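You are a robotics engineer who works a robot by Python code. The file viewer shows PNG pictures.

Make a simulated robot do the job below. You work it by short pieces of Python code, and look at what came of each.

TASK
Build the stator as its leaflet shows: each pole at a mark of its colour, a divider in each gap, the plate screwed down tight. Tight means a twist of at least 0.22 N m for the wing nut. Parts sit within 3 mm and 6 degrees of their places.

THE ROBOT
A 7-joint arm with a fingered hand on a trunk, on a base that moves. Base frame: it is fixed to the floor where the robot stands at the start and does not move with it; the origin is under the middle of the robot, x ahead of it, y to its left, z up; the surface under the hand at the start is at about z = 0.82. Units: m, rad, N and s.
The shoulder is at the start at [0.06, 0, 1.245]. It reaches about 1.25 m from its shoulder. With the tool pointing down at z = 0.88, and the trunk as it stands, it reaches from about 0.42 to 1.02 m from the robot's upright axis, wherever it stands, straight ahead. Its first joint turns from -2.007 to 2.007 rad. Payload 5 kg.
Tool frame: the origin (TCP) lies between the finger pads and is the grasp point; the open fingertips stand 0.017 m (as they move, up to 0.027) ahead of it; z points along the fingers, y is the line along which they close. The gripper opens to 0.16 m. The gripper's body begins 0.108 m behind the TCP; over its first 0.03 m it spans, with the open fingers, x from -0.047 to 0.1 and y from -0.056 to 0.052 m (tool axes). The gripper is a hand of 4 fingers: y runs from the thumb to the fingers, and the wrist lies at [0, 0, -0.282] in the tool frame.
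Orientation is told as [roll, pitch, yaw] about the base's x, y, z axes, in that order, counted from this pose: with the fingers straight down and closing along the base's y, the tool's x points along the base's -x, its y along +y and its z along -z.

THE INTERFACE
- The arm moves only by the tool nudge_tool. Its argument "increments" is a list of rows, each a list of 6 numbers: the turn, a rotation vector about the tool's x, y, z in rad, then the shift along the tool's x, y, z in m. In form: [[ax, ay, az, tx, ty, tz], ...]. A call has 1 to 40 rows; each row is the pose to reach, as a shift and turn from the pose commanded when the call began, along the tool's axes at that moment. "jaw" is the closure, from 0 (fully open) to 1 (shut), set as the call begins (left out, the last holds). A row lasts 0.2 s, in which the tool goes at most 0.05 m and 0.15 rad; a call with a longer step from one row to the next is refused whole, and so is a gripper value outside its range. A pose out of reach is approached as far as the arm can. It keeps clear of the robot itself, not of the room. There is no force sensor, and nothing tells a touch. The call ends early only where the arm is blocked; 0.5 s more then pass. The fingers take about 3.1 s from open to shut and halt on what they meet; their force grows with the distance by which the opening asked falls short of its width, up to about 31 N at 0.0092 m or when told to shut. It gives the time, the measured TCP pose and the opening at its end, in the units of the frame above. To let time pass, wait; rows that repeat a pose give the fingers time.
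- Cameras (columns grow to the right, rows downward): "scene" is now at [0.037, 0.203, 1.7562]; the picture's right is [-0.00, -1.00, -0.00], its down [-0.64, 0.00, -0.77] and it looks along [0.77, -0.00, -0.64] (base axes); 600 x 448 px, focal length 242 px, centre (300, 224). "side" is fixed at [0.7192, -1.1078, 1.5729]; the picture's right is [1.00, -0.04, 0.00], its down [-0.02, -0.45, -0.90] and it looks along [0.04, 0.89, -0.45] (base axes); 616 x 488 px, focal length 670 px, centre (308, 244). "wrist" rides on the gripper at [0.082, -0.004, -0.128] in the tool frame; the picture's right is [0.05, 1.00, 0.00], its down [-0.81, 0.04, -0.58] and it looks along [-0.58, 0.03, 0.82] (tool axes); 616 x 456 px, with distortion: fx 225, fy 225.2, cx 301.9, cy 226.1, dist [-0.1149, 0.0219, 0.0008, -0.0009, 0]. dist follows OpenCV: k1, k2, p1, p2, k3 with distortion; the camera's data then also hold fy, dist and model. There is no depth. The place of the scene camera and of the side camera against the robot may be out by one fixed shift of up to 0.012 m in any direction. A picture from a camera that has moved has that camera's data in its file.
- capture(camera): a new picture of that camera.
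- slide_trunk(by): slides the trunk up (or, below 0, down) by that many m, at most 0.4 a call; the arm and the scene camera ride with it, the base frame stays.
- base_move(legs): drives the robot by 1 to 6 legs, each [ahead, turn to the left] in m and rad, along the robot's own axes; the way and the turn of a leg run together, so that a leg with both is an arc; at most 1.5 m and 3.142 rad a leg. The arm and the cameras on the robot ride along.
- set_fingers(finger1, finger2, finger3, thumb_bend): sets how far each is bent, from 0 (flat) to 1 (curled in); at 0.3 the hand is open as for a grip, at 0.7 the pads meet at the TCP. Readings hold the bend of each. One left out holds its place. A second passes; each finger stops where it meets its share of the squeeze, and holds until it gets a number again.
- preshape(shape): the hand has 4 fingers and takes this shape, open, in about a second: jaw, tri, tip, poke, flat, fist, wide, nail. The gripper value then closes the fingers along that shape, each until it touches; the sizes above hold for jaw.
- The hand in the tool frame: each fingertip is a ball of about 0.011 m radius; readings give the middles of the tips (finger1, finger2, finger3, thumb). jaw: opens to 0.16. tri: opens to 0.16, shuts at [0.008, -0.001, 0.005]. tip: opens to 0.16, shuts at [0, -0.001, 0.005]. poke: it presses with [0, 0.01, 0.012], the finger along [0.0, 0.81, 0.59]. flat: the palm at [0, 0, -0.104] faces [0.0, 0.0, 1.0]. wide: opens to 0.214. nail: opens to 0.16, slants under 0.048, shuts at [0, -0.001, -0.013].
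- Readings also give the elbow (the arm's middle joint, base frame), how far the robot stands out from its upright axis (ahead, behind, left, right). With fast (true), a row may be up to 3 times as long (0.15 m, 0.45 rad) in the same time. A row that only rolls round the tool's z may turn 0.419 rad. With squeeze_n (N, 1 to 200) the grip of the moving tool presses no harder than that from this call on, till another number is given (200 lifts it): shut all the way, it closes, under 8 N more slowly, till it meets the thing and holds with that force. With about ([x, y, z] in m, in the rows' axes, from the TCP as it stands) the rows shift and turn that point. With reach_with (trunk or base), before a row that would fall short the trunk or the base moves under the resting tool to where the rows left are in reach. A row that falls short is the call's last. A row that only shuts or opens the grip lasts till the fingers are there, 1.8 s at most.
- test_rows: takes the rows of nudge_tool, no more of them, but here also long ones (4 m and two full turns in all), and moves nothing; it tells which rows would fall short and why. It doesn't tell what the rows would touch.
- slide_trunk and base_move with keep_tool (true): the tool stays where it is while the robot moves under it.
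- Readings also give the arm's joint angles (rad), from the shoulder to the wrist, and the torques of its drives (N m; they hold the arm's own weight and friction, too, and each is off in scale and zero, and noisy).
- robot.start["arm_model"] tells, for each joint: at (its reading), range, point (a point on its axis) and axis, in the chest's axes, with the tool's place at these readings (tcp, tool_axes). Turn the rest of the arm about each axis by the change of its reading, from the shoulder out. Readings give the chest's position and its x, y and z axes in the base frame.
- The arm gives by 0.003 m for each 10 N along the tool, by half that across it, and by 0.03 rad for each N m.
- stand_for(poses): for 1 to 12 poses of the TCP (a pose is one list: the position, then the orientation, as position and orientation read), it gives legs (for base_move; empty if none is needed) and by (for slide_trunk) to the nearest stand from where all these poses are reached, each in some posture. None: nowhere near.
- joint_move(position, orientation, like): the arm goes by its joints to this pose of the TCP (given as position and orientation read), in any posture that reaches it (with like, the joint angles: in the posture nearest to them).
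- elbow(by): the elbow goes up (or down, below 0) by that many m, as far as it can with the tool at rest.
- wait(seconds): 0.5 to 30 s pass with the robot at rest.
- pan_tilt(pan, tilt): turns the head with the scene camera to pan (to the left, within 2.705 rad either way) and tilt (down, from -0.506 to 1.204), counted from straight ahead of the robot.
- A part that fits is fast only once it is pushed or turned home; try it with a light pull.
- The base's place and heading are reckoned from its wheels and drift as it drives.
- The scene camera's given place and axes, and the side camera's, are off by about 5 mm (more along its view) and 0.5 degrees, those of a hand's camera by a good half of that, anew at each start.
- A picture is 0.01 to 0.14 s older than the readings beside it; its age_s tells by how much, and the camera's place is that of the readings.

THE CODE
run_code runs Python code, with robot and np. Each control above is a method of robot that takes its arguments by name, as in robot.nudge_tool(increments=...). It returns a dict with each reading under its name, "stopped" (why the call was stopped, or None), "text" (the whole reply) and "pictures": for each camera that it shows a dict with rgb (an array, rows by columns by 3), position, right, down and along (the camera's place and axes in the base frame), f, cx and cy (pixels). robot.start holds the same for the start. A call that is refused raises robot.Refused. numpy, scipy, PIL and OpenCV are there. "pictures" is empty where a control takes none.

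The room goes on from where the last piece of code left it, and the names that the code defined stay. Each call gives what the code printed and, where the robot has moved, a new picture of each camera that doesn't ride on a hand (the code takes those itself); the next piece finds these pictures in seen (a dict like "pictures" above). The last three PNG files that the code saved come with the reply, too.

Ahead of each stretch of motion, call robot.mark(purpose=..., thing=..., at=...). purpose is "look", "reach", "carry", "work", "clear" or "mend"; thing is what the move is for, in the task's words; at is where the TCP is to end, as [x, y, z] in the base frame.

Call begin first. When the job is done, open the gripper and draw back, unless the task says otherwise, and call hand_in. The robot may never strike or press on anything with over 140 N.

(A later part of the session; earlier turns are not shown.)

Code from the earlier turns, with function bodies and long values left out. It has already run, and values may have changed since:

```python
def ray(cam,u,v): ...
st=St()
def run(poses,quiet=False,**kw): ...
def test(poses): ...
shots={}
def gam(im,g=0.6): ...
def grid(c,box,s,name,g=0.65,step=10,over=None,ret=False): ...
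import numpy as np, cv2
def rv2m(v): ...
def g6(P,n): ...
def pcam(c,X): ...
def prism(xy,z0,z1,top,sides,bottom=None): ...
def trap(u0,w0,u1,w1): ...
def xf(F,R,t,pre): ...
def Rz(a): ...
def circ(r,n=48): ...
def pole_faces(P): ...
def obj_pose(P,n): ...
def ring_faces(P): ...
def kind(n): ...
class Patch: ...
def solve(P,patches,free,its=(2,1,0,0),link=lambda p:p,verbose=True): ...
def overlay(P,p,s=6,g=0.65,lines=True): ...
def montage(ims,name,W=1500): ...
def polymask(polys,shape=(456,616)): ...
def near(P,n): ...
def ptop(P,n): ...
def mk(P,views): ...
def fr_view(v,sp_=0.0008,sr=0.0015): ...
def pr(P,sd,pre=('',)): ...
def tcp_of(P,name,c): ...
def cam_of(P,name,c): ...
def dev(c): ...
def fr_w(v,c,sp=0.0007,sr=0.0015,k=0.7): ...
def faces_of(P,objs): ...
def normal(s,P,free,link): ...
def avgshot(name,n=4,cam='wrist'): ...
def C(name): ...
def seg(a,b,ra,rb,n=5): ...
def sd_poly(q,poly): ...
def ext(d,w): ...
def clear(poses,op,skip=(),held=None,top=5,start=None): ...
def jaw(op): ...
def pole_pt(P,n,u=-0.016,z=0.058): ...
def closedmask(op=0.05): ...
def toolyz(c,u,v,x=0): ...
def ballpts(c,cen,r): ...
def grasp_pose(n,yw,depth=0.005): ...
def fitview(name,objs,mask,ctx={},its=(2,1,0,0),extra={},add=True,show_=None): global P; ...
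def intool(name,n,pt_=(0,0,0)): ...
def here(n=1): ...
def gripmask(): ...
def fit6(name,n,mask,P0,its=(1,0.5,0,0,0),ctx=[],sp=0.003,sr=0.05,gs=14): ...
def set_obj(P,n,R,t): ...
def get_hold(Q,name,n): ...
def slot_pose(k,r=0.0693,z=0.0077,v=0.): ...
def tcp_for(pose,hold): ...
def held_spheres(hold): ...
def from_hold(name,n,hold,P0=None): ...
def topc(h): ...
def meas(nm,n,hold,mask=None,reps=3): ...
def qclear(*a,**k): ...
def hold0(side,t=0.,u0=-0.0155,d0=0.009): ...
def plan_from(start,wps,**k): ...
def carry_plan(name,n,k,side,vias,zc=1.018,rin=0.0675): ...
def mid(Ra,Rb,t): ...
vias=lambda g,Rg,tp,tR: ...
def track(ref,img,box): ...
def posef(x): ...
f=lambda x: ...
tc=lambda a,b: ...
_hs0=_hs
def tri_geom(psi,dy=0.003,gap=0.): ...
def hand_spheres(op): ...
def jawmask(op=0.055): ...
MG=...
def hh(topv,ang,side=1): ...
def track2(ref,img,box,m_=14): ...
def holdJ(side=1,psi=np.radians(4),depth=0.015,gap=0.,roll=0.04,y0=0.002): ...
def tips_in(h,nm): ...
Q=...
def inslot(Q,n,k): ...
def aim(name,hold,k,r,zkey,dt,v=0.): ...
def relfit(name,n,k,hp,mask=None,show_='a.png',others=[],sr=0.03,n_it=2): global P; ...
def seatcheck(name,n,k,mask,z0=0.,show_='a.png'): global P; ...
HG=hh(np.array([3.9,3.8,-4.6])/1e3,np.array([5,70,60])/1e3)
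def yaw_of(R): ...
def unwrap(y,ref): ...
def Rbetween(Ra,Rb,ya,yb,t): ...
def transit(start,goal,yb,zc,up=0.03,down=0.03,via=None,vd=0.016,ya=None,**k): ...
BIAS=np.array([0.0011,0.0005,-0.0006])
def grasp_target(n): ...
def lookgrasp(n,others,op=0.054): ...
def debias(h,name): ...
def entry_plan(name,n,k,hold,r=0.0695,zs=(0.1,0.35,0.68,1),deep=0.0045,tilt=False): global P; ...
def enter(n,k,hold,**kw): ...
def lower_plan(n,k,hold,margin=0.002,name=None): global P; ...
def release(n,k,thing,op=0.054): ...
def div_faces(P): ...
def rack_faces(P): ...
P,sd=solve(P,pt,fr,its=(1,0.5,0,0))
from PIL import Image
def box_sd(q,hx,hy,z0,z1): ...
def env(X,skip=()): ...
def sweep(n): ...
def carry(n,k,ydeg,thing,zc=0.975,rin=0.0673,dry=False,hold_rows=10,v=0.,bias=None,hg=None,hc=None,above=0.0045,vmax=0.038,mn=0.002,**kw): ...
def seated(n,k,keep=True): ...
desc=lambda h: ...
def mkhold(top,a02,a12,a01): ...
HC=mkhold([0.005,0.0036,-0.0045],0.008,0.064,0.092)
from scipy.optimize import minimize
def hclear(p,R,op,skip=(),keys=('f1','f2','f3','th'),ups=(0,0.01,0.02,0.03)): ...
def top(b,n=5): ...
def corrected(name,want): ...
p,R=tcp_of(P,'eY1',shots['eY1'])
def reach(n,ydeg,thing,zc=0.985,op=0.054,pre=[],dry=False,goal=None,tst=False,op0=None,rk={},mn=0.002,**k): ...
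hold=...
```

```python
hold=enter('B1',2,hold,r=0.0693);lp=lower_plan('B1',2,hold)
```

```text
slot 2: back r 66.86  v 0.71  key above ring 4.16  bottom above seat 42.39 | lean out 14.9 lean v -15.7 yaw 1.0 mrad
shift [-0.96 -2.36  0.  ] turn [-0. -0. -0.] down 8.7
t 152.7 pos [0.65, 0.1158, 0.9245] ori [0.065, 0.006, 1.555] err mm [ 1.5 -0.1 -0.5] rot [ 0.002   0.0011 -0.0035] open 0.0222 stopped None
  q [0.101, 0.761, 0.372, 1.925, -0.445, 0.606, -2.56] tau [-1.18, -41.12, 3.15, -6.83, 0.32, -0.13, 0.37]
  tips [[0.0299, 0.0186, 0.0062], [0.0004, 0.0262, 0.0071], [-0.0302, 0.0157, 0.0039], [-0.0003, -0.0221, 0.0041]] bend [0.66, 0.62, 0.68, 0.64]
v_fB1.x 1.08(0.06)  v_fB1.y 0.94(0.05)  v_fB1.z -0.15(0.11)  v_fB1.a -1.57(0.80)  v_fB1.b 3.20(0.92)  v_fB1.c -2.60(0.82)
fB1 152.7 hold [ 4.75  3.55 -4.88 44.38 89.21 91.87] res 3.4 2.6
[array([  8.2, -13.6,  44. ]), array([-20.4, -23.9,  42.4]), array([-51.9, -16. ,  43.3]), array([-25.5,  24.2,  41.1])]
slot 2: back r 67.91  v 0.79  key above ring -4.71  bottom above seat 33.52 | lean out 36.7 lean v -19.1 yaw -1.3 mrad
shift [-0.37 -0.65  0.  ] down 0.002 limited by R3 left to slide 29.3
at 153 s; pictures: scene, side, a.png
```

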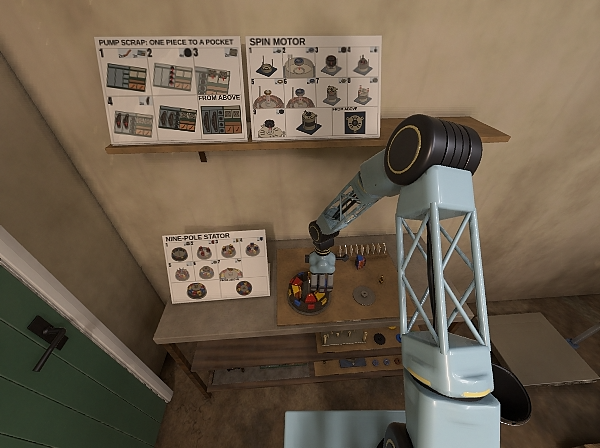

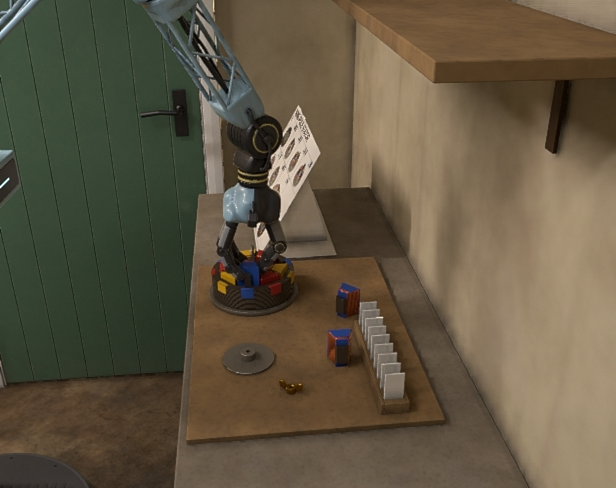

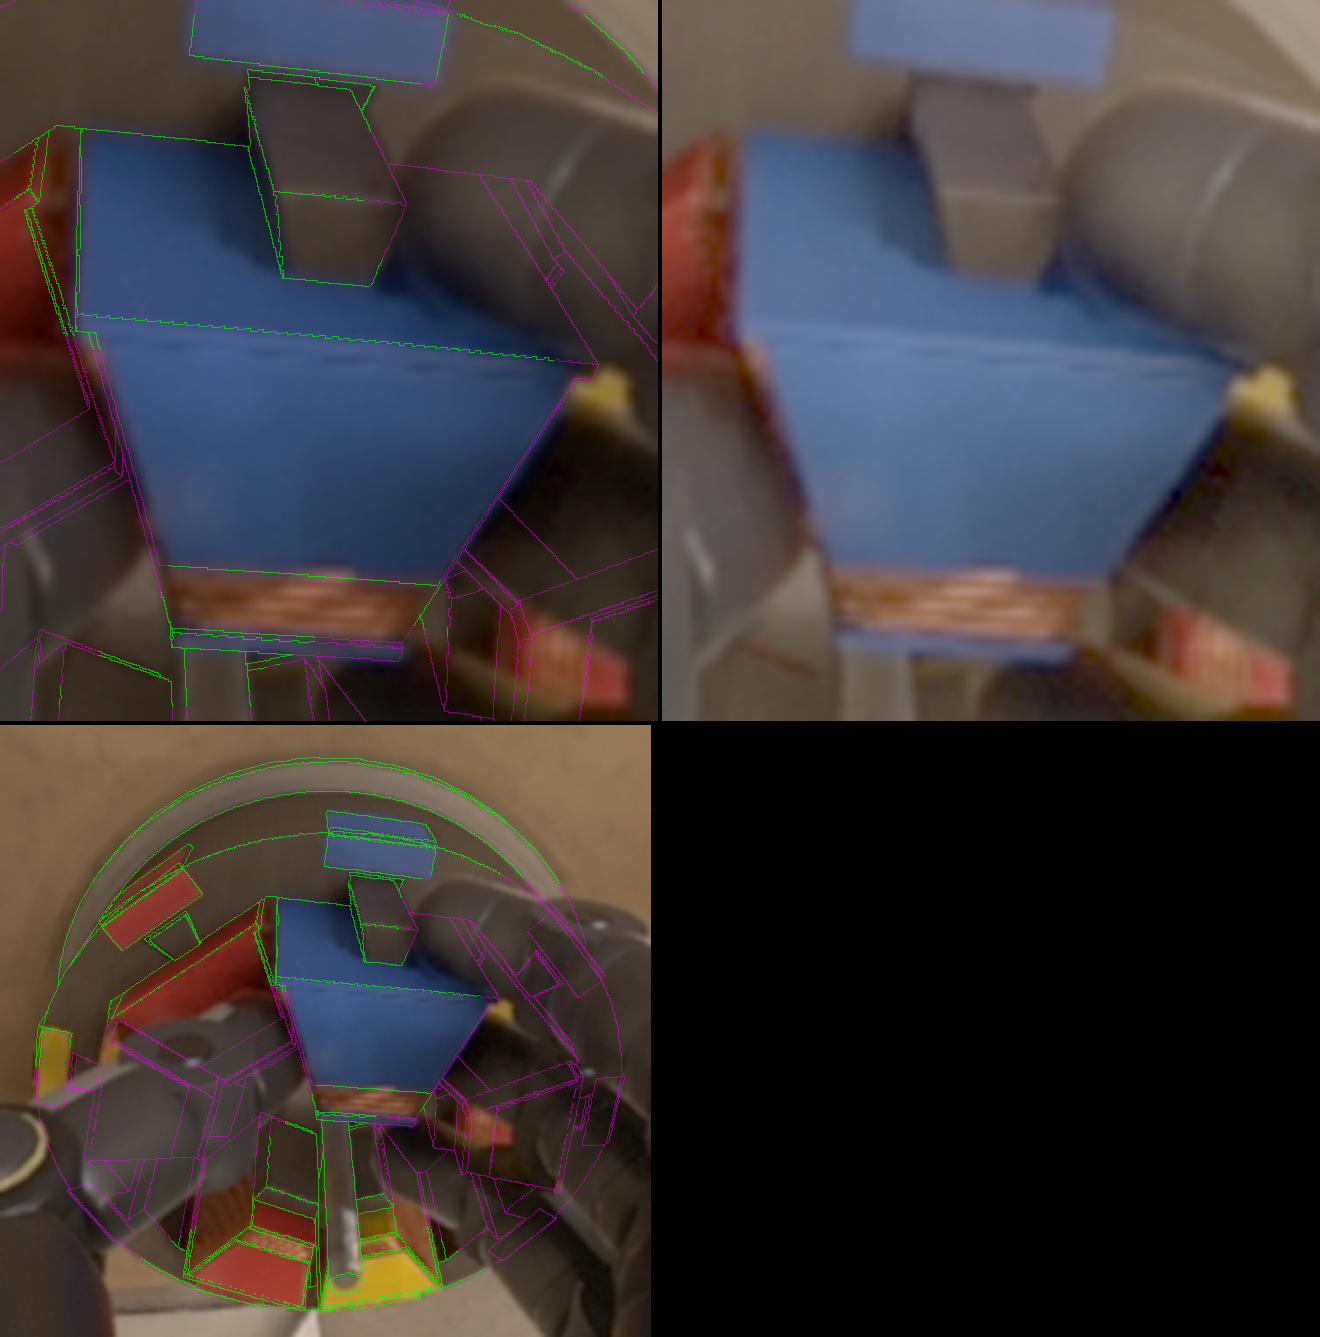

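```python
def fingers(y1,y2,y3,yt):
    S={}
    for k,x,y in (('f1',0.03,y1),('f2',0,y2),('f3',-0.03,y3)):
        S[k]=_hs0(2*(y-0.010))['f2']+[x,0,0,0]
    S['th']=_hs0(2*(-yt-0.0125))['th'];return S
def sclear(S,p,R,skip=(),ups=(0,0.006,0.012,0.02,0.03)):
    best={}
    for k,s in S.items():
        X=np.vstack([s[:,:3]@R.T+p+[0,0,u] for u in ups]);rr=np.tile(s[:,3],len(ups))
        for o,d in env(X,skip).items(): best[k+'-'+o]=(d-rr).min()
    return best
for n in ('B3','B2'):
    g,Rg=tcp_for(obj_pose(P,n),HG)
    print(n,'closed',top(sclear(fingers(0.02,0.026,0.0155,-0.022),g,Rg,[n])))
    def pose(x): return g+Rg@[x[0]*1e-3,x[1]*1e-3,0],Rg@rv2m(np.array([x[3]*0.01,0,x[2]*0.01]))
    for op in (0.05,0.046,0.042,0.038):
      for rl in (0,8,-8,-16):
        def f(x):
            b=hclear(*pose(np.r_[x,rl]),op,ups=(0,0.006,0.012,0.02));v=np.array(list(b.values()));return 0.0003*np.log(np.exp(-np.clip(v,-1,0.05)/0.0003).sum())*1e3+0.003*(x**2).sum()
        r=minimize(f,[2,0,0],method='Nelder-Mead',options=dict(maxfev=60,initial_simplex=np.array([[2,0,0],[4,0,0],[2,2,0],[2,0,5]])))
        print(n,op,rl,np.round(r.x,1),top(hclear(*pose(np.r_[r.x,rl]),op),4))
```

```text
B3 closed f2-D4 0.2, f1-D3 2.9, f3-D5 5.0, f2-D5 8.9, f3-D6 9.6
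B3 0.05 0 [ 1.5 -1.8 15.6] f1-D3 0.9, f2-D5 1.0, f1-B3 1.1, f3-D6 1.2
B3 0.05 8 [-2.2  1.2  7. ] f1-D3 -0.4, f3-D6 -0.4, f2-D5 1.2, f1-B3 1.3
B3 0.05 -8 [ 1.5 -1.6 15.7] f1-D3 1.4, f1-B3 1.4, f2-D5 1.6, f3-D6 2.0
B3 0.05 -16 [ 2.7 -4.   2.5] f1-D3 1.1, f2-B3 1.2, f1-B3 1.3, f2-D4 1.4
B3 0.046 0 [ 1.4  0.  15.8] f1-D3 0.8, f2-D5 1.0, f1-B3 1.1, f3-D6 1.1
B3 0.046 8 [-4.3  4.8  3.8] f3-D6 -0.4, f1-D3 -0.3, f2-D5 1.2, f1-B3 1.8
B3 0.046 -8 [ 2.8 -4.2  7.1] f1-D3 -0.5, f1-B3 -0.4, f2-B3 -0.3, f2-D4 1.4
B3 0.046 -16 [ 2.2 -2.2  1.7] f1-B3 0.9, f1-D3 1.0, f2-B3 1.1, f2-D4 1.2
B3 0.042 0 [ 0.9 -3.   1.1] f2-B3 -1.2, f1-D3 -1.1, f1-B3 -1.0, f2-D4 -0.7
B3 0.042 8 [-4.3  5.4  3.8] f3-D6 -0.3, f1-D3 -0.3, f1-B3 0.4, f2-D5 1.2
B3 0.042 -8 [ 1.2 -2.1  0.7] f1-B3 -0.4, f1-D3 -0.3, f2-B3 -0.3, f2-D4 -0.1
B3 0.042 -16 [ 2.1 -0.6  1.6] f1-B3 0.8, f1-D3 0.8, f2-B3 0.9, f2-D4 1.0
B3 0.038 0 [ 0.4 -1.1 -0.1] f2-B3 -1.2, f1-B3 -1.2, f1-D3 -1.1, f2-D4 -0.9
B3 0.038 8 [-3.8  7.   4.9] f1-D3 -0.3, f3-D6 -0.3, f1-B3 0.4, f2-D5 1.3
B3 0.038 -8 [ 1.  -0.3  0.6] f1-B3 -0.5, f2-B3 -0.5, f1-D3 -0.4, f2-D4 -0.3
B3 0.038 -16 [1.9 1.1 1.4] f1-B3 0.6, f2-B3 0.7, f1-D3 0.7, f2-D4 0.8
B2 closed f3-D1 10.8, f2-D1 25.3, f3-rack 27.4, th-board 30.1, f3-board 32.1
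B2 0.05 0 [10.8  5.4 -5.9] f2-B2 5.3, f3-D1 5.5, th-B2 5.5, f1-B2 14.1
B2 0.05 8 [13.   5.9 -6.6] f3-D1 4.4, f2-B2 4.4, th-B2 4.9, f3-rack 15.8
B2 0.05 -8 [ 9.2  4.6 -3.8] f2-B2 5.6, f3-D1 5.7, th-B2 6.0, f1-B2 12.2
B2 0.05 -16 [ 6.1  4.1 -4.9] f2-B2 6.2, f3-D1 6.2, th-B2 6.5, f1-B2 9.4
B2 0.046 0 [ 8.3  4.8 -3.5] f2-B2 4.3, f3-D1 4.5, th-B2 4.7, f1-B2 10.3
B2 0.046 8 [10.9  5.7 -5.3] f2-B2 3.5, f3-D1 3.5, th-B2 3.7, f1-B2 13.1
B2 0.046 -8 [ 6.5  4.4 -4. ] f2-B2 4.7, f3-D1 4.8, th-B2 5.0, f1-B2 8.7
B2 0.046 -16 [ 3.7  3.8 -4. ] f2-B2 5.3, f3-D1 5.4, th-B2 5.5, f1-B2 6.1
B2 0.042 0 [ 5.4  4.6 -3.4] f2-B2 3.5, f3-D1 3.5, th-B2 3.7, f1-B2 6.6
B2 0.042 8 [ 7.3  5.6 -8.3] f3-D1 2.5, f2-B2 2.6, th-B2 3.0, f1-B2 9.3
B2 0.042 -8 [ 3.8  4.1 -3.5] f2-B2 3.8, f3-D1 3.9, th-B2 4.1, f1-B2 5.2
B2 0.042 -16 [ 2.6  3.9 -4.2] th-B2 3.9, f2-B2 4.0, f1-B2 4.0, f3-D1 5.3
B2 0.038 0 [ 2.5  4.6 -4.7] f2-B2 2.6, f3-D1 2.7, th-B2 2.8, f1-B2 3.2
B2 0.038 8 [ 5.3  5.1 -5.5] f2-B2 1.5, f3-D1 1.6, th-B2 1.9, f1-B2 6.1
B2 0.038 -8 [ 2.1  4.2 -4.2] th-B2 2.6, f2-B2 2.7, f1-B2 2.7, f3-D1 3.6
B2 0.038 -16 [ 1.9  3.8 -4.5] th-B2 2.3, f2-B2 2.4, f1-B2 2.4, f3-D1 5.9
at 153 s; pictures: none, as the robot has not moved
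```

```python
avgshot('side6',cam='side')
robot.mark(purpose='clear',thing='blue pole',at=[float(a) for a in st.p+[0,0,0.010]])
q=lp[-1];run([q,q]+[(q[0]+[0,0,z],q[1]) for z in (0.003,0.012)],jaw=jaw(0.046));avgshot('sB1');seatcheck('sB1','B1',2,jawmask(0.046),z0=0.0022)
```

```text
t 154.0 pos [0.6486, 0.1154, 0.9354] ori [0.063, 0.008, 1.555] err mm [0.5 0.1 0.4] rot [-0.     -0.0009 -0.0034] open 0.0444 stopped None
  q [0.11, 0.744, 0.382, 1.927, -0.44, 0.62, -2.566] tau [-0.91, -38.79, 2.32, -6.81, 0.5, -0.04, 0.26]
  tips [[0.029, 0.0336, 0.0059], [-0.0003, 0.0355, 0.006], [-0.0297, 0.0319, 0.0063], [0.0001, -0.0348, 0.0038]] bend [0.59, 0.58, 0.59, 0.59]
v_sB1.x 1.20(0.07)  v_sB1.y 0.68(0.06)  v_sB1.z 0.47(0.11)  v_sB1.a -1.20(0.81)  v_sB1.b 3.04(0.99)  v_sB1.c -1.93(0.80)
res [np.float64(2.8)]
slot 2: back r 69.24  v 0.28  key above ring -35.57  bottom above seat 2.66 | lean out 15.7 lean v 9.3 yaw -17.8 mrad
at 154 s; pictures: scene, side, a.png
```

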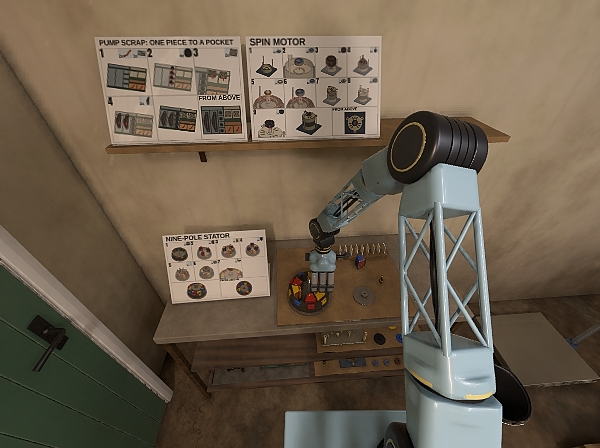

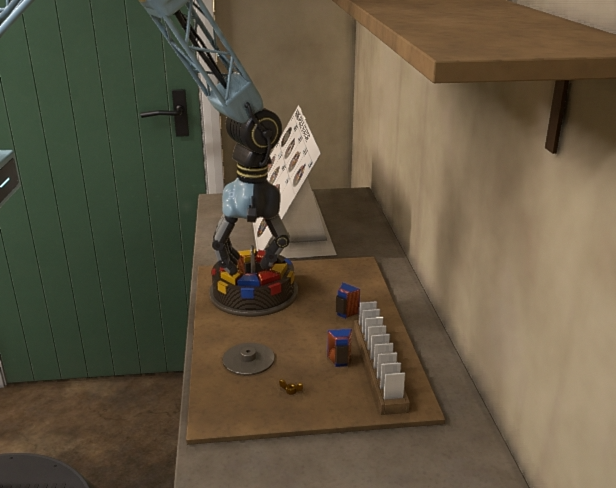

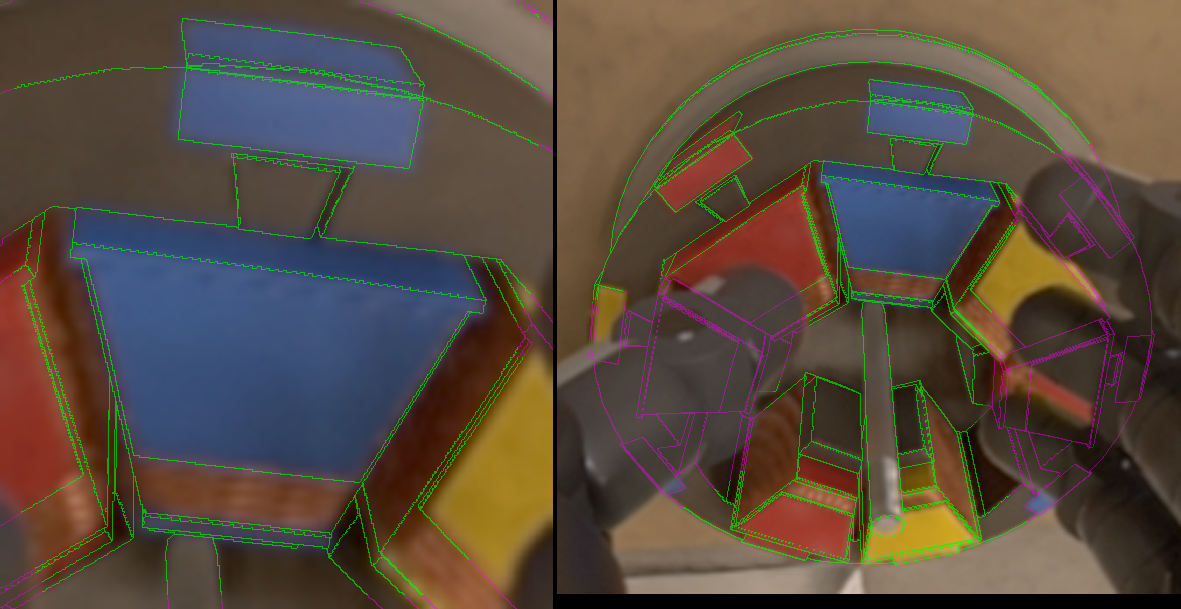

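```python
seated('B1',2)
for nm in ('fY1c','sY2','p1','g2c','j2'): print(nm,shots[nm].get('rd',shots[nm].get('r',{})).get('fingertips'),shots[nm].get('rd',shots[nm].get('r',{})).get('bend'))
grid(shots['fY1c'],(190,130,500,380),5,'a.png',g=0.5)
grid(shots['gB1'],(110,130,560,400),3,'b.png',g=0.5,step=20)
Image.fromarray(gam(shots['side6']['rgb'],0.55)[170:290,205:305]).resize((1000,1200),Image.BICUBIC).save('c.png')
```

```text
fY1c [[0.0298, 0.0212, 0.007], [0.0012, 0.0195, 0.0067], [-0.0302, 0.0206, 0.0064], [0.0006, -0.0223, 0.0044]] [0.65, 0.65, 0.65, 0.65]
sY2 [[0.0302, 0.0376, 0.0058], [0.0003, 0.0375, 0.0056], [-0.0303, 0.0381, 0.0056], [-0.0004, -0.0385, 0.0042]] [0.57, 0.57, 0.56, 0.56]
p1 [[0.0301, 0.1242, -0.0141], [0.0, 0.0897, 0.0059], [-0.0297, 0.1251, -0.016], [0.0002, -0.093, 0.0041]] [0.02, 0.3, 0.02, 0.3]
g2c [[0.0301, 0.1117, -0.0034], [0.0002, 0.0224, 0.0055], [-0.0303, 0.1111, -0.0042], [0.0004, -0.0274, 0.003]] [0.13, 0.64, 0.13, 0.62]
j2 [[0.0303, 0.0169, 0.0057], [-0.0006, 0.0273, 0.0065], [-0.0302, 0.0143, 0.0043], [-0.0003, -0.022, 0.0028]] [0.67, 0.62, 0.69, 0.64]
at 154 s; pictures: a.png, b.png, c.png
```

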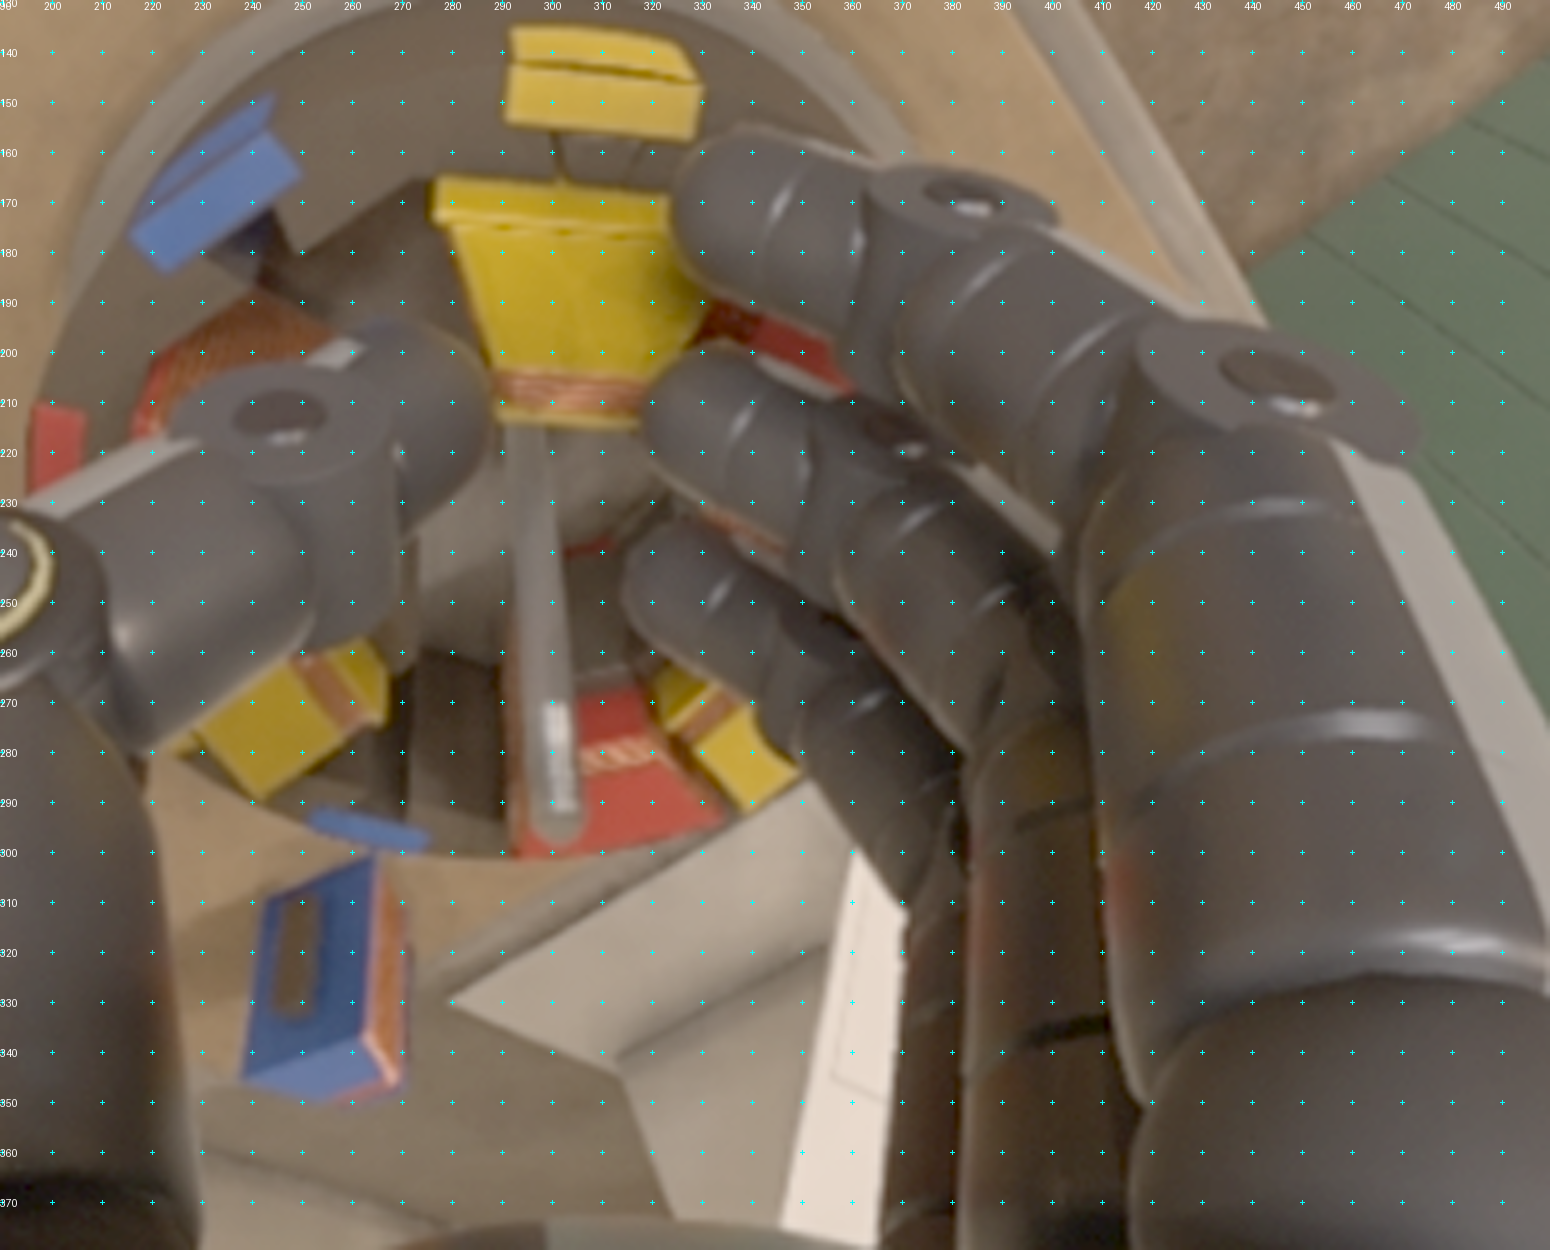

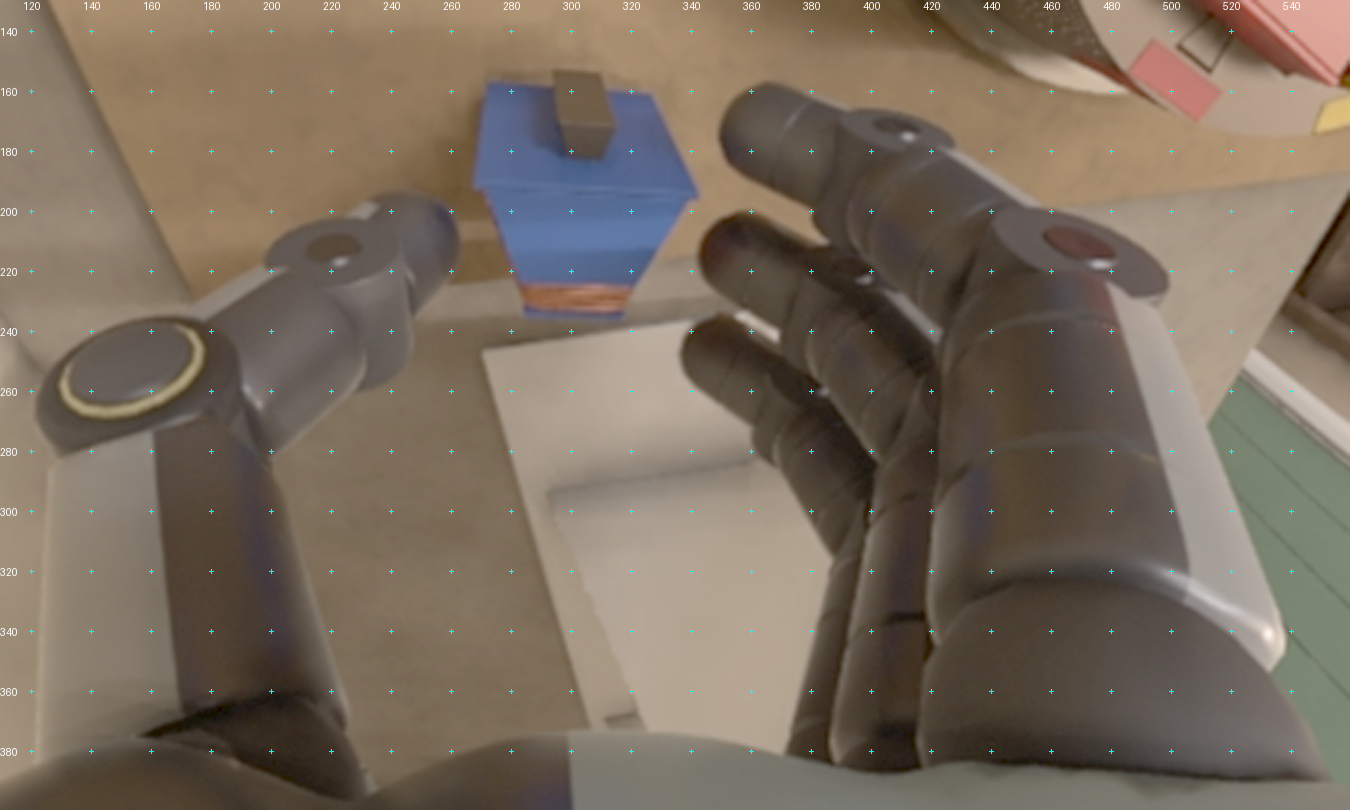

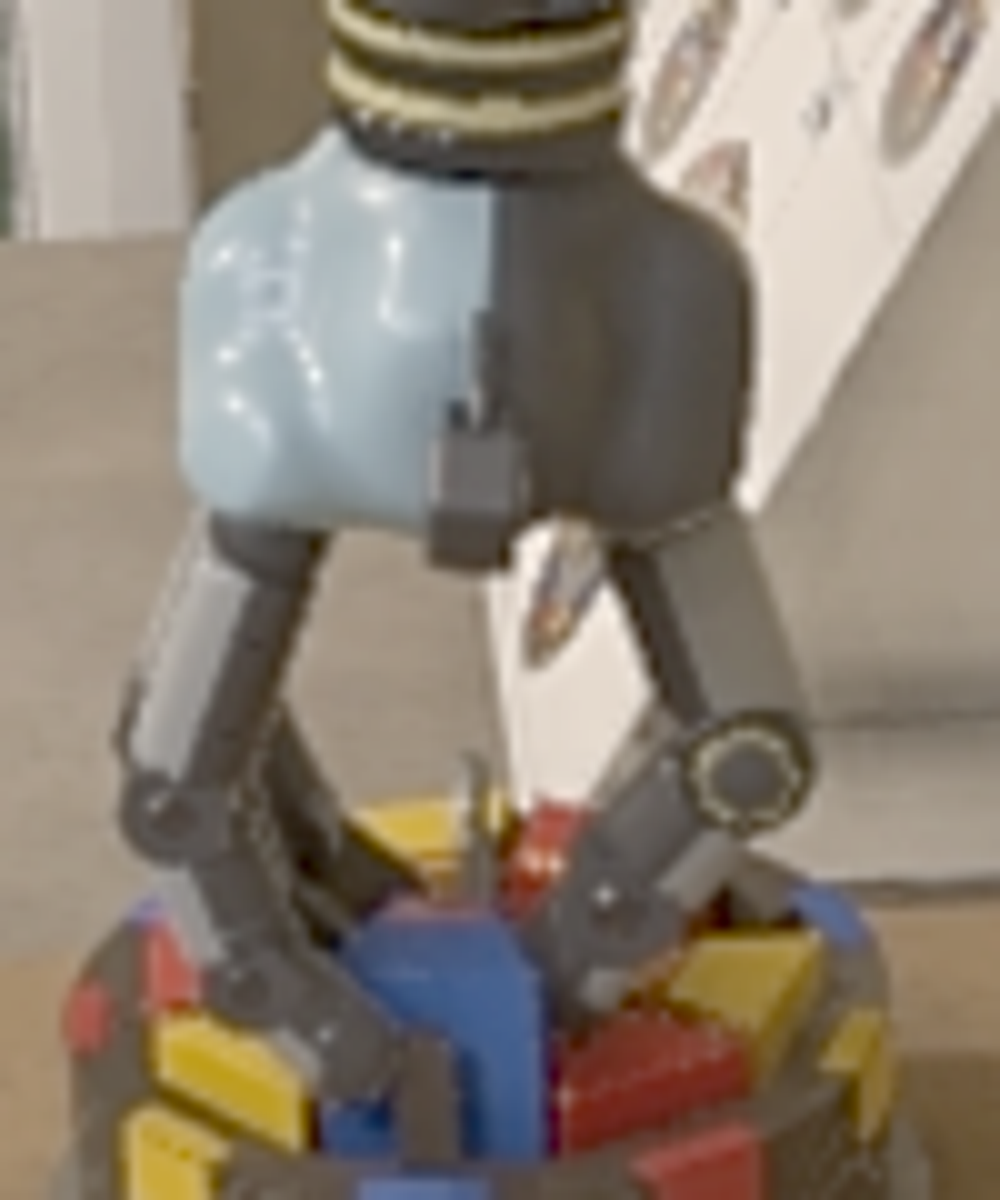

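```python
def tyz(nm,u,v,x):
    c=C(nm);p,R=tcp_of(P,nm,shots[nm]);o,d=ray(c,u,v);o=R.T@(o-p);d=R.T@d;return np.round((o+d*(x-o[0])/d[0])[1:]*1e3,1)
for xo in (0.009,0.010,0.011,0.012,0.013):
    print(xo,'closed f1',tyz('fY1c',382,168.5,0.03+xo),'f2',tyz('fY1c',368,216,xo),'disc',tyz('fY1c',364,166,0.03+xo),tyz('fY1c',401,172,0.03+xo),'| 0.054 f1',tyz('gB1',408,172,0.03+xo),'f2',tyz('gB1',395,220,xo))
for xo in (0.011,0.012,0.013,0.014,0.015):
    print(xo,'PIP closed',tyz('fY1c',445,205,0.03+xo),'0.054',tyz('gB1',469,211,0.03+xo),'thumb DIP',tyz('fY1c',245.5,213,xo),tyz('fY1c',223,216,xo),tyz('fY1c',268,211,xo),'0.054',tyz('gB1',221,212,xo),'th PIP',tyz('gB1',154,253,xo+0.004))
grid(shots['p1'],(90,170,616,400),3,'a.png',g=0.5,step=20)
```

```text
0.009 closed f1 [44.  -6.1] f2 [ 41.3 -10.2] disc [33.8 -4.1] [54.3 -9.3] | 0.054 f1 [58.9 -8.4] f2 [ 58.1 -13.2]
0.01 closed f1 [42.9 -8.9] f2 [ 40.7 -11.8] disc [33. -7.] [ 52.9 -12. ] | 0.054 f1 [ 57.4 -11.1] f2 [ 57.2 -14.8]
0.011 closed f1 [ 41.8 -11.6] f2 [ 40.1 -13.4] disc [32.1 -9.8] [ 51.6 -14.7] | 0.054 f1 [ 56.  -13.8] f2 [ 56.4 -16.3]
0.012 closed f1 [ 40.7 -14.4] f2 [ 39.4 -14.9] disc [ 31.2 -12.6] [ 50.3 -17.4] | 0.054 f1 [ 54.6 -16.6] f2 [ 55.5 -17.9]
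0.013 closed f1 [ 39.6 -17.2] f2 [ 38.8 -16.5] disc [ 30.4 -15.4] [ 48.9 -20.1] | 0.054 f1 [ 53.1 -19.3] f2 [ 54.7 -19.4]
0.011 PIP closed [ 58.4 -49.1] 0.054 [ 67.6 -52.9] thumb DIP [-33.6 -16.3] [-45.8 -20.5] [-20.8 -13.1] 0.054 [-48.2 -16.4] th PIP [-65.9 -57.9]
0.012 PIP closed [ 56.9 -51. ] 0.054 [ 65.8 -54.7] thumb DIP [-33.2 -17.9] [-45.2 -22. ] [-20.5 -14.6] 0.054 [-47.6 -17.9] th PIP [-65.  -58.9]
0.013 PIP closed [ 55.4 -52.9] 0.054 [ 64.1 -56.4] thumb DIP [-32.8 -19.4] [-44.7 -23.5] [-20.3 -16.2] 0.054 [-47.  -19.5] th PIP [-64.  -59.9]
0.014 PIP closed [ 53.9 -54.7] 0.054 [ 62.4 -58.2] thumb DIP [-32.4 -21. ] [-44.1 -25. ] [-20.1 -17.8] 0.054 [-46.4 -21. ] th PIP [-63.1 -60.9]
0.015 PIP closed [ 52.4 -56.6] 0.054 [ 60.7 -60. ] thumb DIP [-32.  -22.5] [-43.5 -26.5] [-19.8 -19.4] 0.054 [-45.8 -22.5] th PIP [-62.2 -62. ]
at 154 s; pictures: a.png
```

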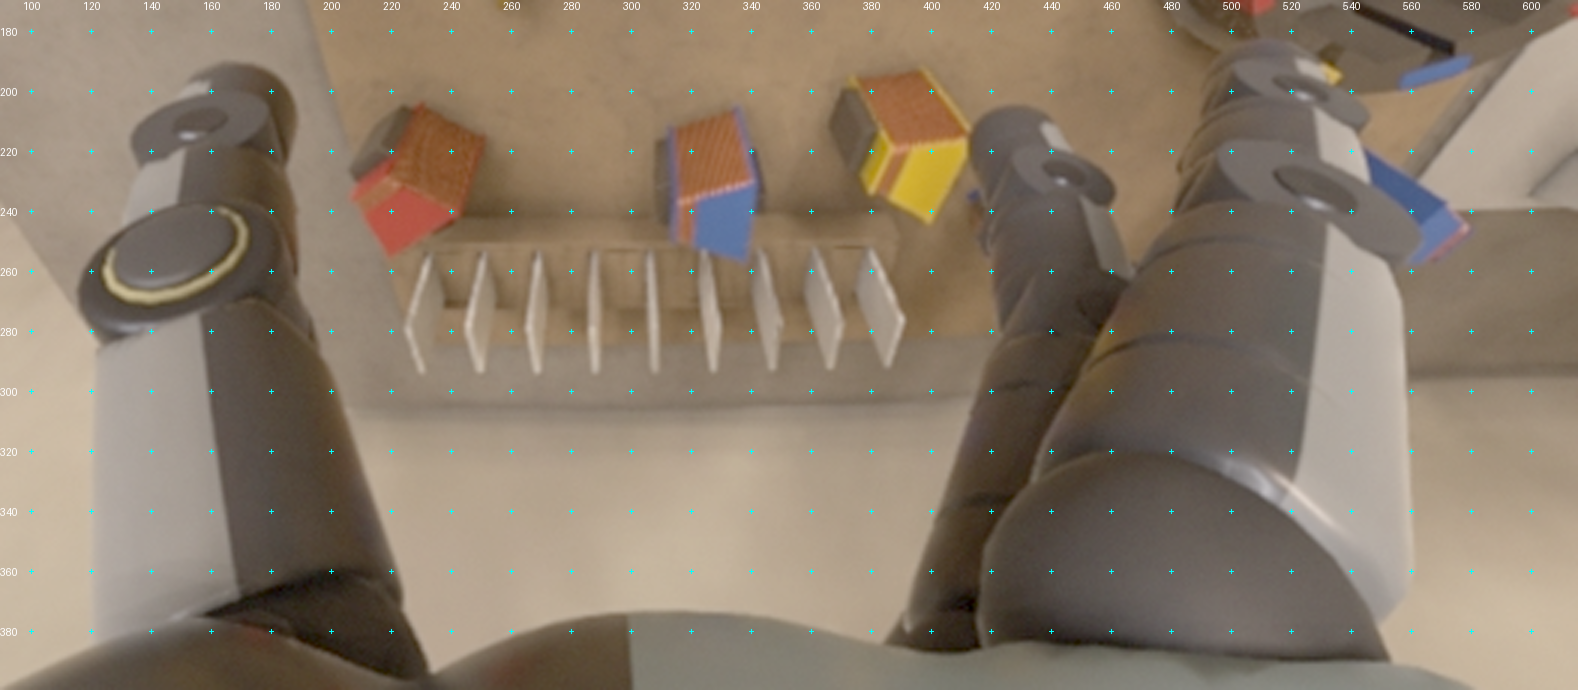

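```python
grid(shots['gR3'],(220,0,500,170),5,'a.png',g=0.55,step=0)
grid(shots['gY1'],(320,0,460,60),8,'b.png',g=0.55,step=0)
grid(shots['gY3'],(460,170,616,310),8,'c.png',g=0.55,step=0)
```

```text
at 154 s; pictures: a.png, b.png, c.png
```

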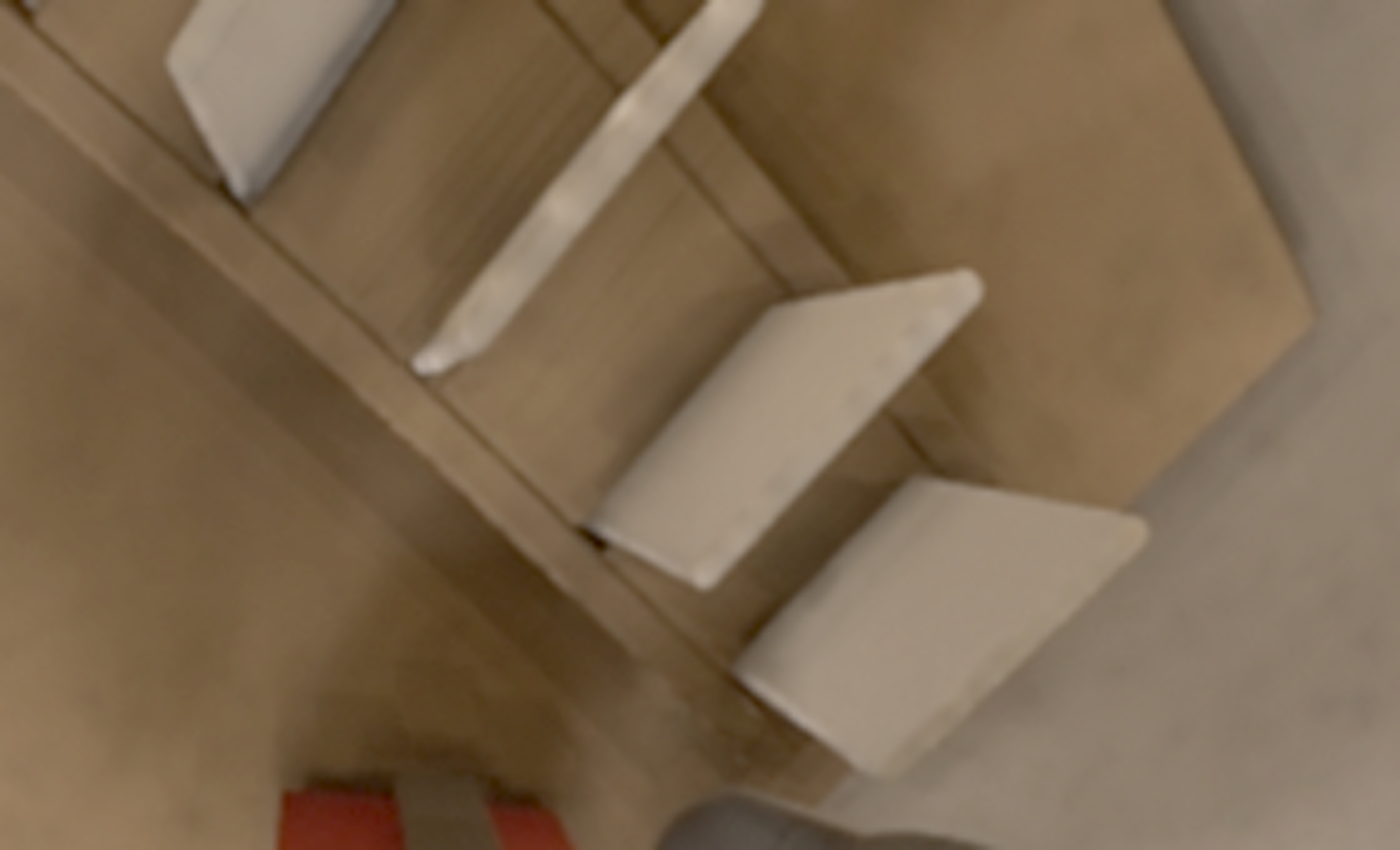

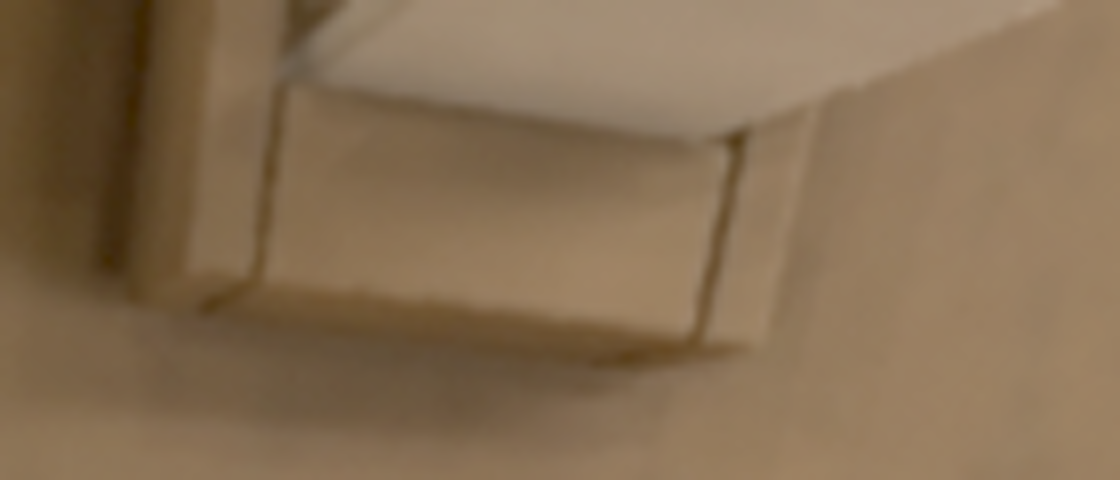

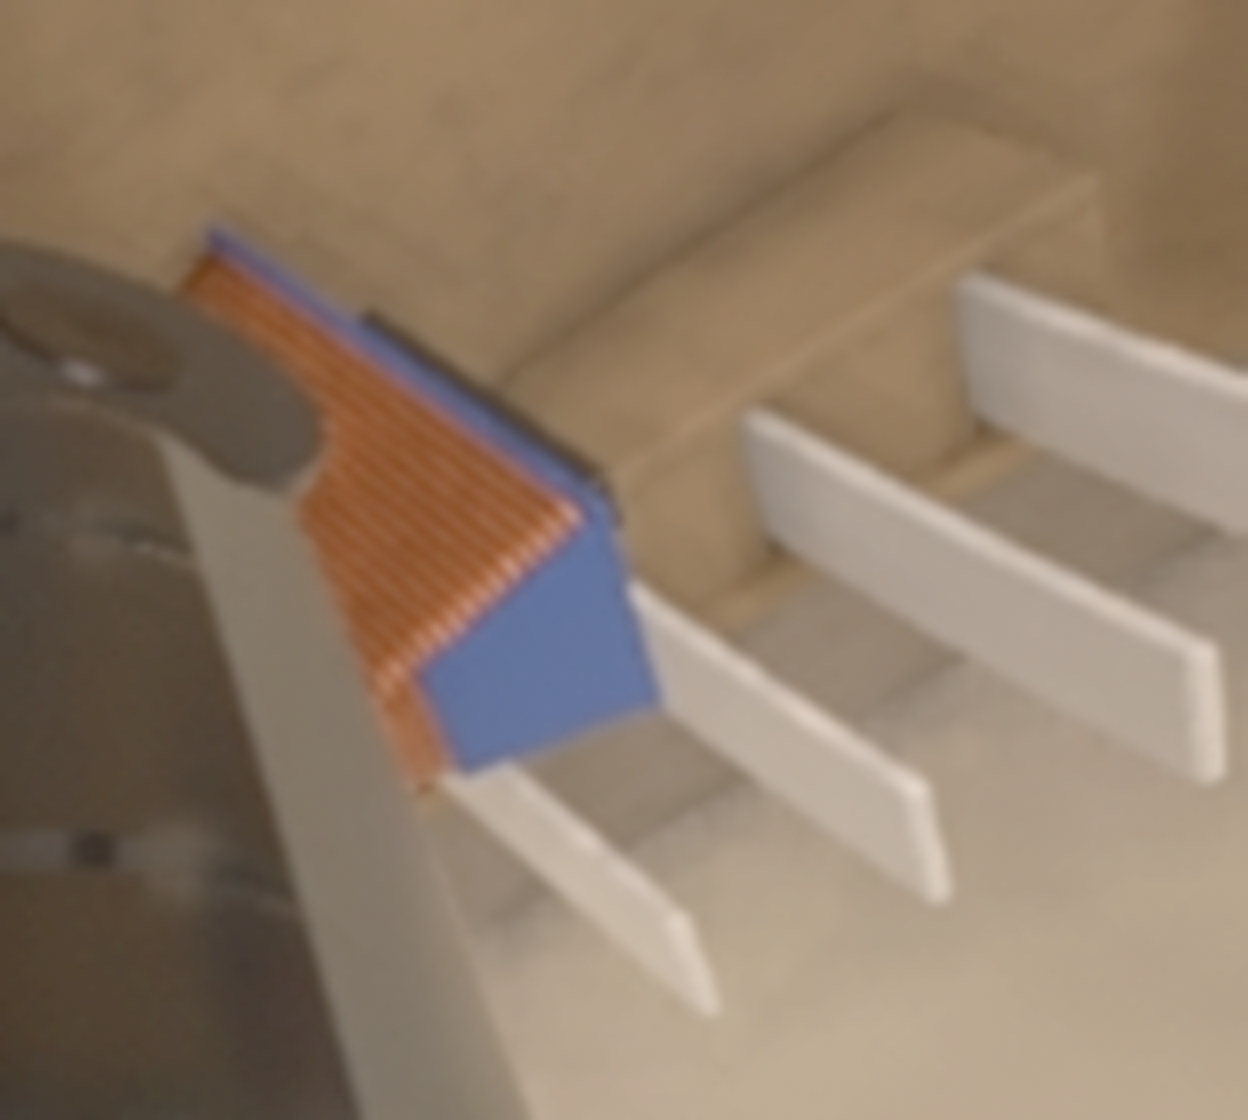

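```python
def fing(x,y,z=0.006):
    dip=(x,0.0407+(y-0.0212)*0.83,-0.0147-(y-0.0212)*0.11);pip=(x,0.0555+(y-0.0212)*0.52,-0.0529-(y-0.0212)*0.2)
    if y>0.06: dip=(x,y+0.002,-0.02)
    return np.array(seg((x,y,z),dip,0.010,0.011,6)+seg(dip,pip,0.011,0.013)+seg(pip,(x,0.04,-0.11),0.013,0.014))
def thumb(y,z=0.004):
    dip=(0,-0.0328+(y+0.0223)*0.855,-0.0194);pip=(0,-0.057+(y+0.0223)*0.45,-0.058)
    return np.array(seg((0,y,z),dip,0.012,0.0125,6)+seg(dip,pip,0.0125,0.016)+seg(pip,(0,-0.036,-0.11),0.016,0.016))
def fingers(y1,y2,y3,yt): return dict(f1=fing(0.03,y1),f2=fing(0,y2),f3=fing(-0.03,y3),th=thumb(yt))
n='B3';g,Rg=tcp_for(obj_pose(P,n),HG)
def rolled(g,Rg,x,piv=(0,0.026,0.006)):
    R=Rg@rv2m(np.array([x[3]*0.01,0,x[2]*0.01]));piv=np.array(piv);return g+Rg@piv-R@piv+Rg@[x[0]*1e-3,x[1]*1e-3,0],R
SO=fingers(0.0336,0.0355,0.032,-0.0348);SC=fingers(0.02,0.026,0.0155,-0.022)
def softmin(b): v=np.array(list(b.values()));return 0.0003*np.log(np.exp(-np.clip(v,-1,0.05)/0.0003).sum())*1e3
for rl in (0,-5,-10): print('closed',rl,top(sclear(SC,*rolled(g,Rg,[0,0,0,rl]),[n])))
for rl in (-10,-16,-22,-30):
    r=minimize(lambda x: softmin(sclear(SO,*rolled(g,Rg,np.r_[x,rl])))+0.005*(x**2).sum(),[2,-3,0],method='Nelder-Mead',options=dict(maxfev=70,initial_simplex=np.array([[2,-3,0],[4,-3,0],[2,-5,0],[2,-3,4]])))
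    print(rl,np.round(r.x,1),top(sclear(SO,*rolled(g,Rg,np.r_[r.x,rl])),6))
```

```text
closed 0 f2-D4 1.6, f1-D3 4.6, f3-D5 6.7, f2-D5 9.7, f3-D6 10.9
closed -5 f2-D4 3.2, f1-D3 6.3, f3-D5 8.1, f2-D5 10.7, f3-D6 12.0
closed -10 f2-D4 4.3, f1-D3 8.0, f3-D5 9.6, f2-D5 11.4, f3-D6 13.1
-10 [ 2.2 -4.7  4.2] f2-D4 1.2, f1-B3 1.2, f2-B3 1.3, f1-D3 1.6, f3-D5 4.4, f3-B3 7.5
-16 [ 2.6 -3.8  4.4] f2-D4 1.8, f1-B3 1.8, f2-B3 1.9, f1-D3 2.3, f3-D5 4.9, f3-B3 7.9
-22 [ 2.9 -2.7  4.5] f2-D4 2.5, f1-B3 2.5, f2-B3 2.6, f1-D3 2.9, f3-D5 5.3, f3-B3 8.5
-30 [ 3.4 -1.2  4.6] f2-D4 3.5, f1-B3 3.5, f2-B3 3.6, f1-D3 4.0, f3-D5 5.9, th-B3 6.7
at 154 s; pictures: none, as the robot has not moved
```

```python
XB3=[3.3,-1.5,4.6,-28]
pg=rolled(g,Rg,XB3);goal=(pg[0]+[0,0,0.016]-BIAS*[0.5,0.5,1],pg[1]);print(top(sclear(SO,goal[0],goal[1])))
if reach('B3',-85,'blue pole',zc=0.98,op=0.046,goal=goal,down=0.025):
    ex={'B3.'+k:(None,0.003 if k!='c' else 0.05) for k in 'xyc'}
    ps=fitview('gB3',['B3','B2','D1'],jawmask(0.046),extra=ex,add=False,its=(1.5,1,0.5,0,0))
    montage([overlay(P,p,5) for p in ps if p.ok]+[shots['gB3']['rgb']],'a.png')
    p,R=tcp_of(P,'gB3',shots['gB3']);print(top(sclear(SO,p,R,ups=(0,))))
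```

```text
f1-B3 3.8, f2-B3 4.0, th-B3 8.0, f2-D4 8.9, f1-D3 9.9
clear: f2-B3 1.1@25, f1-B3 3.1@25, th-B3 8.6@25, f1-D3 8.9@25, f2-D4 9.3@25, f3-D5 9.7@25, f3-B3 13.2@25, f3-D6 15.9@25 | rows 26
yaw -85.77392045886164
at 154 s; pictures: none, as the robot has not moved
```

```python
goal=(pg[0]+[0,0,0.021]+pg[1]@[0,0.001,0]-BIAS*[0.5,0.5,1],pg[1]);print(top(sclear(SO,goal[0],goal[1])))
if reach('B3',-85,'blue pole',zc=0.98,op=0.046,goal=goal,down=0.022):
    ex={'B3.'+k:(None,0.003 if k!='c' else 0.05) for k in 'xyc'}
    ps=fitview('gB3',['B3','B2','D1'],jawmask(0.046),extra=ex,add=False,its=(1.5,1,0.5,0,0))
    montage([overlay(P,p,5) for p in ps if p.ok]+[shots['gB3']['rgb']],'a.png')
    p,R=tcp_of(P,'gB3',shots['gB3']);print(top(sclear(SO,p,R,ups=(0,))))
```

```text
f1-B3 6.9, th-B3 7.1, f2-B3 7.4, f2-D4 9.8, f1-D3 10.9
clear: f2-B3 4.7@25, f1-B3 6.0@25, th-B3 7.7@25, f1-D3 10.3@25, f2-D4 10.7@25, f3-D5 11.1@25, f3-B3 15.2@25, f3-D6 17.0@25 | rows 26
yaw -85.77392045886164
t 159.7 pos [0.8125, -0.0924, 0.8979] ori [0.353, 0.013, -1.498] err mm [-0.4  2.5  0.3] rot [-0.0013 -0.0036 -0.001 ] open 0.0454 stopped None
  q [0.122, 0.846, -0.047, 1.787, 0.639, 0.208, -0.824] tau [-1.14, -42.81, -2.4, -8.09, 0.36, -1.02, 0.33]
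  tips [[0.029, 0.0336, 0.0059], [0.0001, 0.0342, 0.0065], [-0.0299, 0.0335, 0.0065], [0.0001, -0.0348, 0.0038]] bend [0.59, 0.58, 0.59, 0.59]
v_gB3.x -2.39(0.38)  v_gB3.y 1.67(0.15)  v_gB3.z -0.39(0.26)  v_gB3.a 5.39(1.28)  v_gB3.b -1.26(1.97)  v_gB3.c -3.07(1.91)  B3.x 815.77(0.31)  B3.y -76.03(0.25)  B3.c 1624.80(3.17)
res [np.float64(2.5), np.float64(4.3)]
f2-B3 5.7, f1-B3 7.5, th-B3 7.9, f2-D4 11.5, f1-D3 12.6
at 160 s; pictures: scene, side, a.png
```

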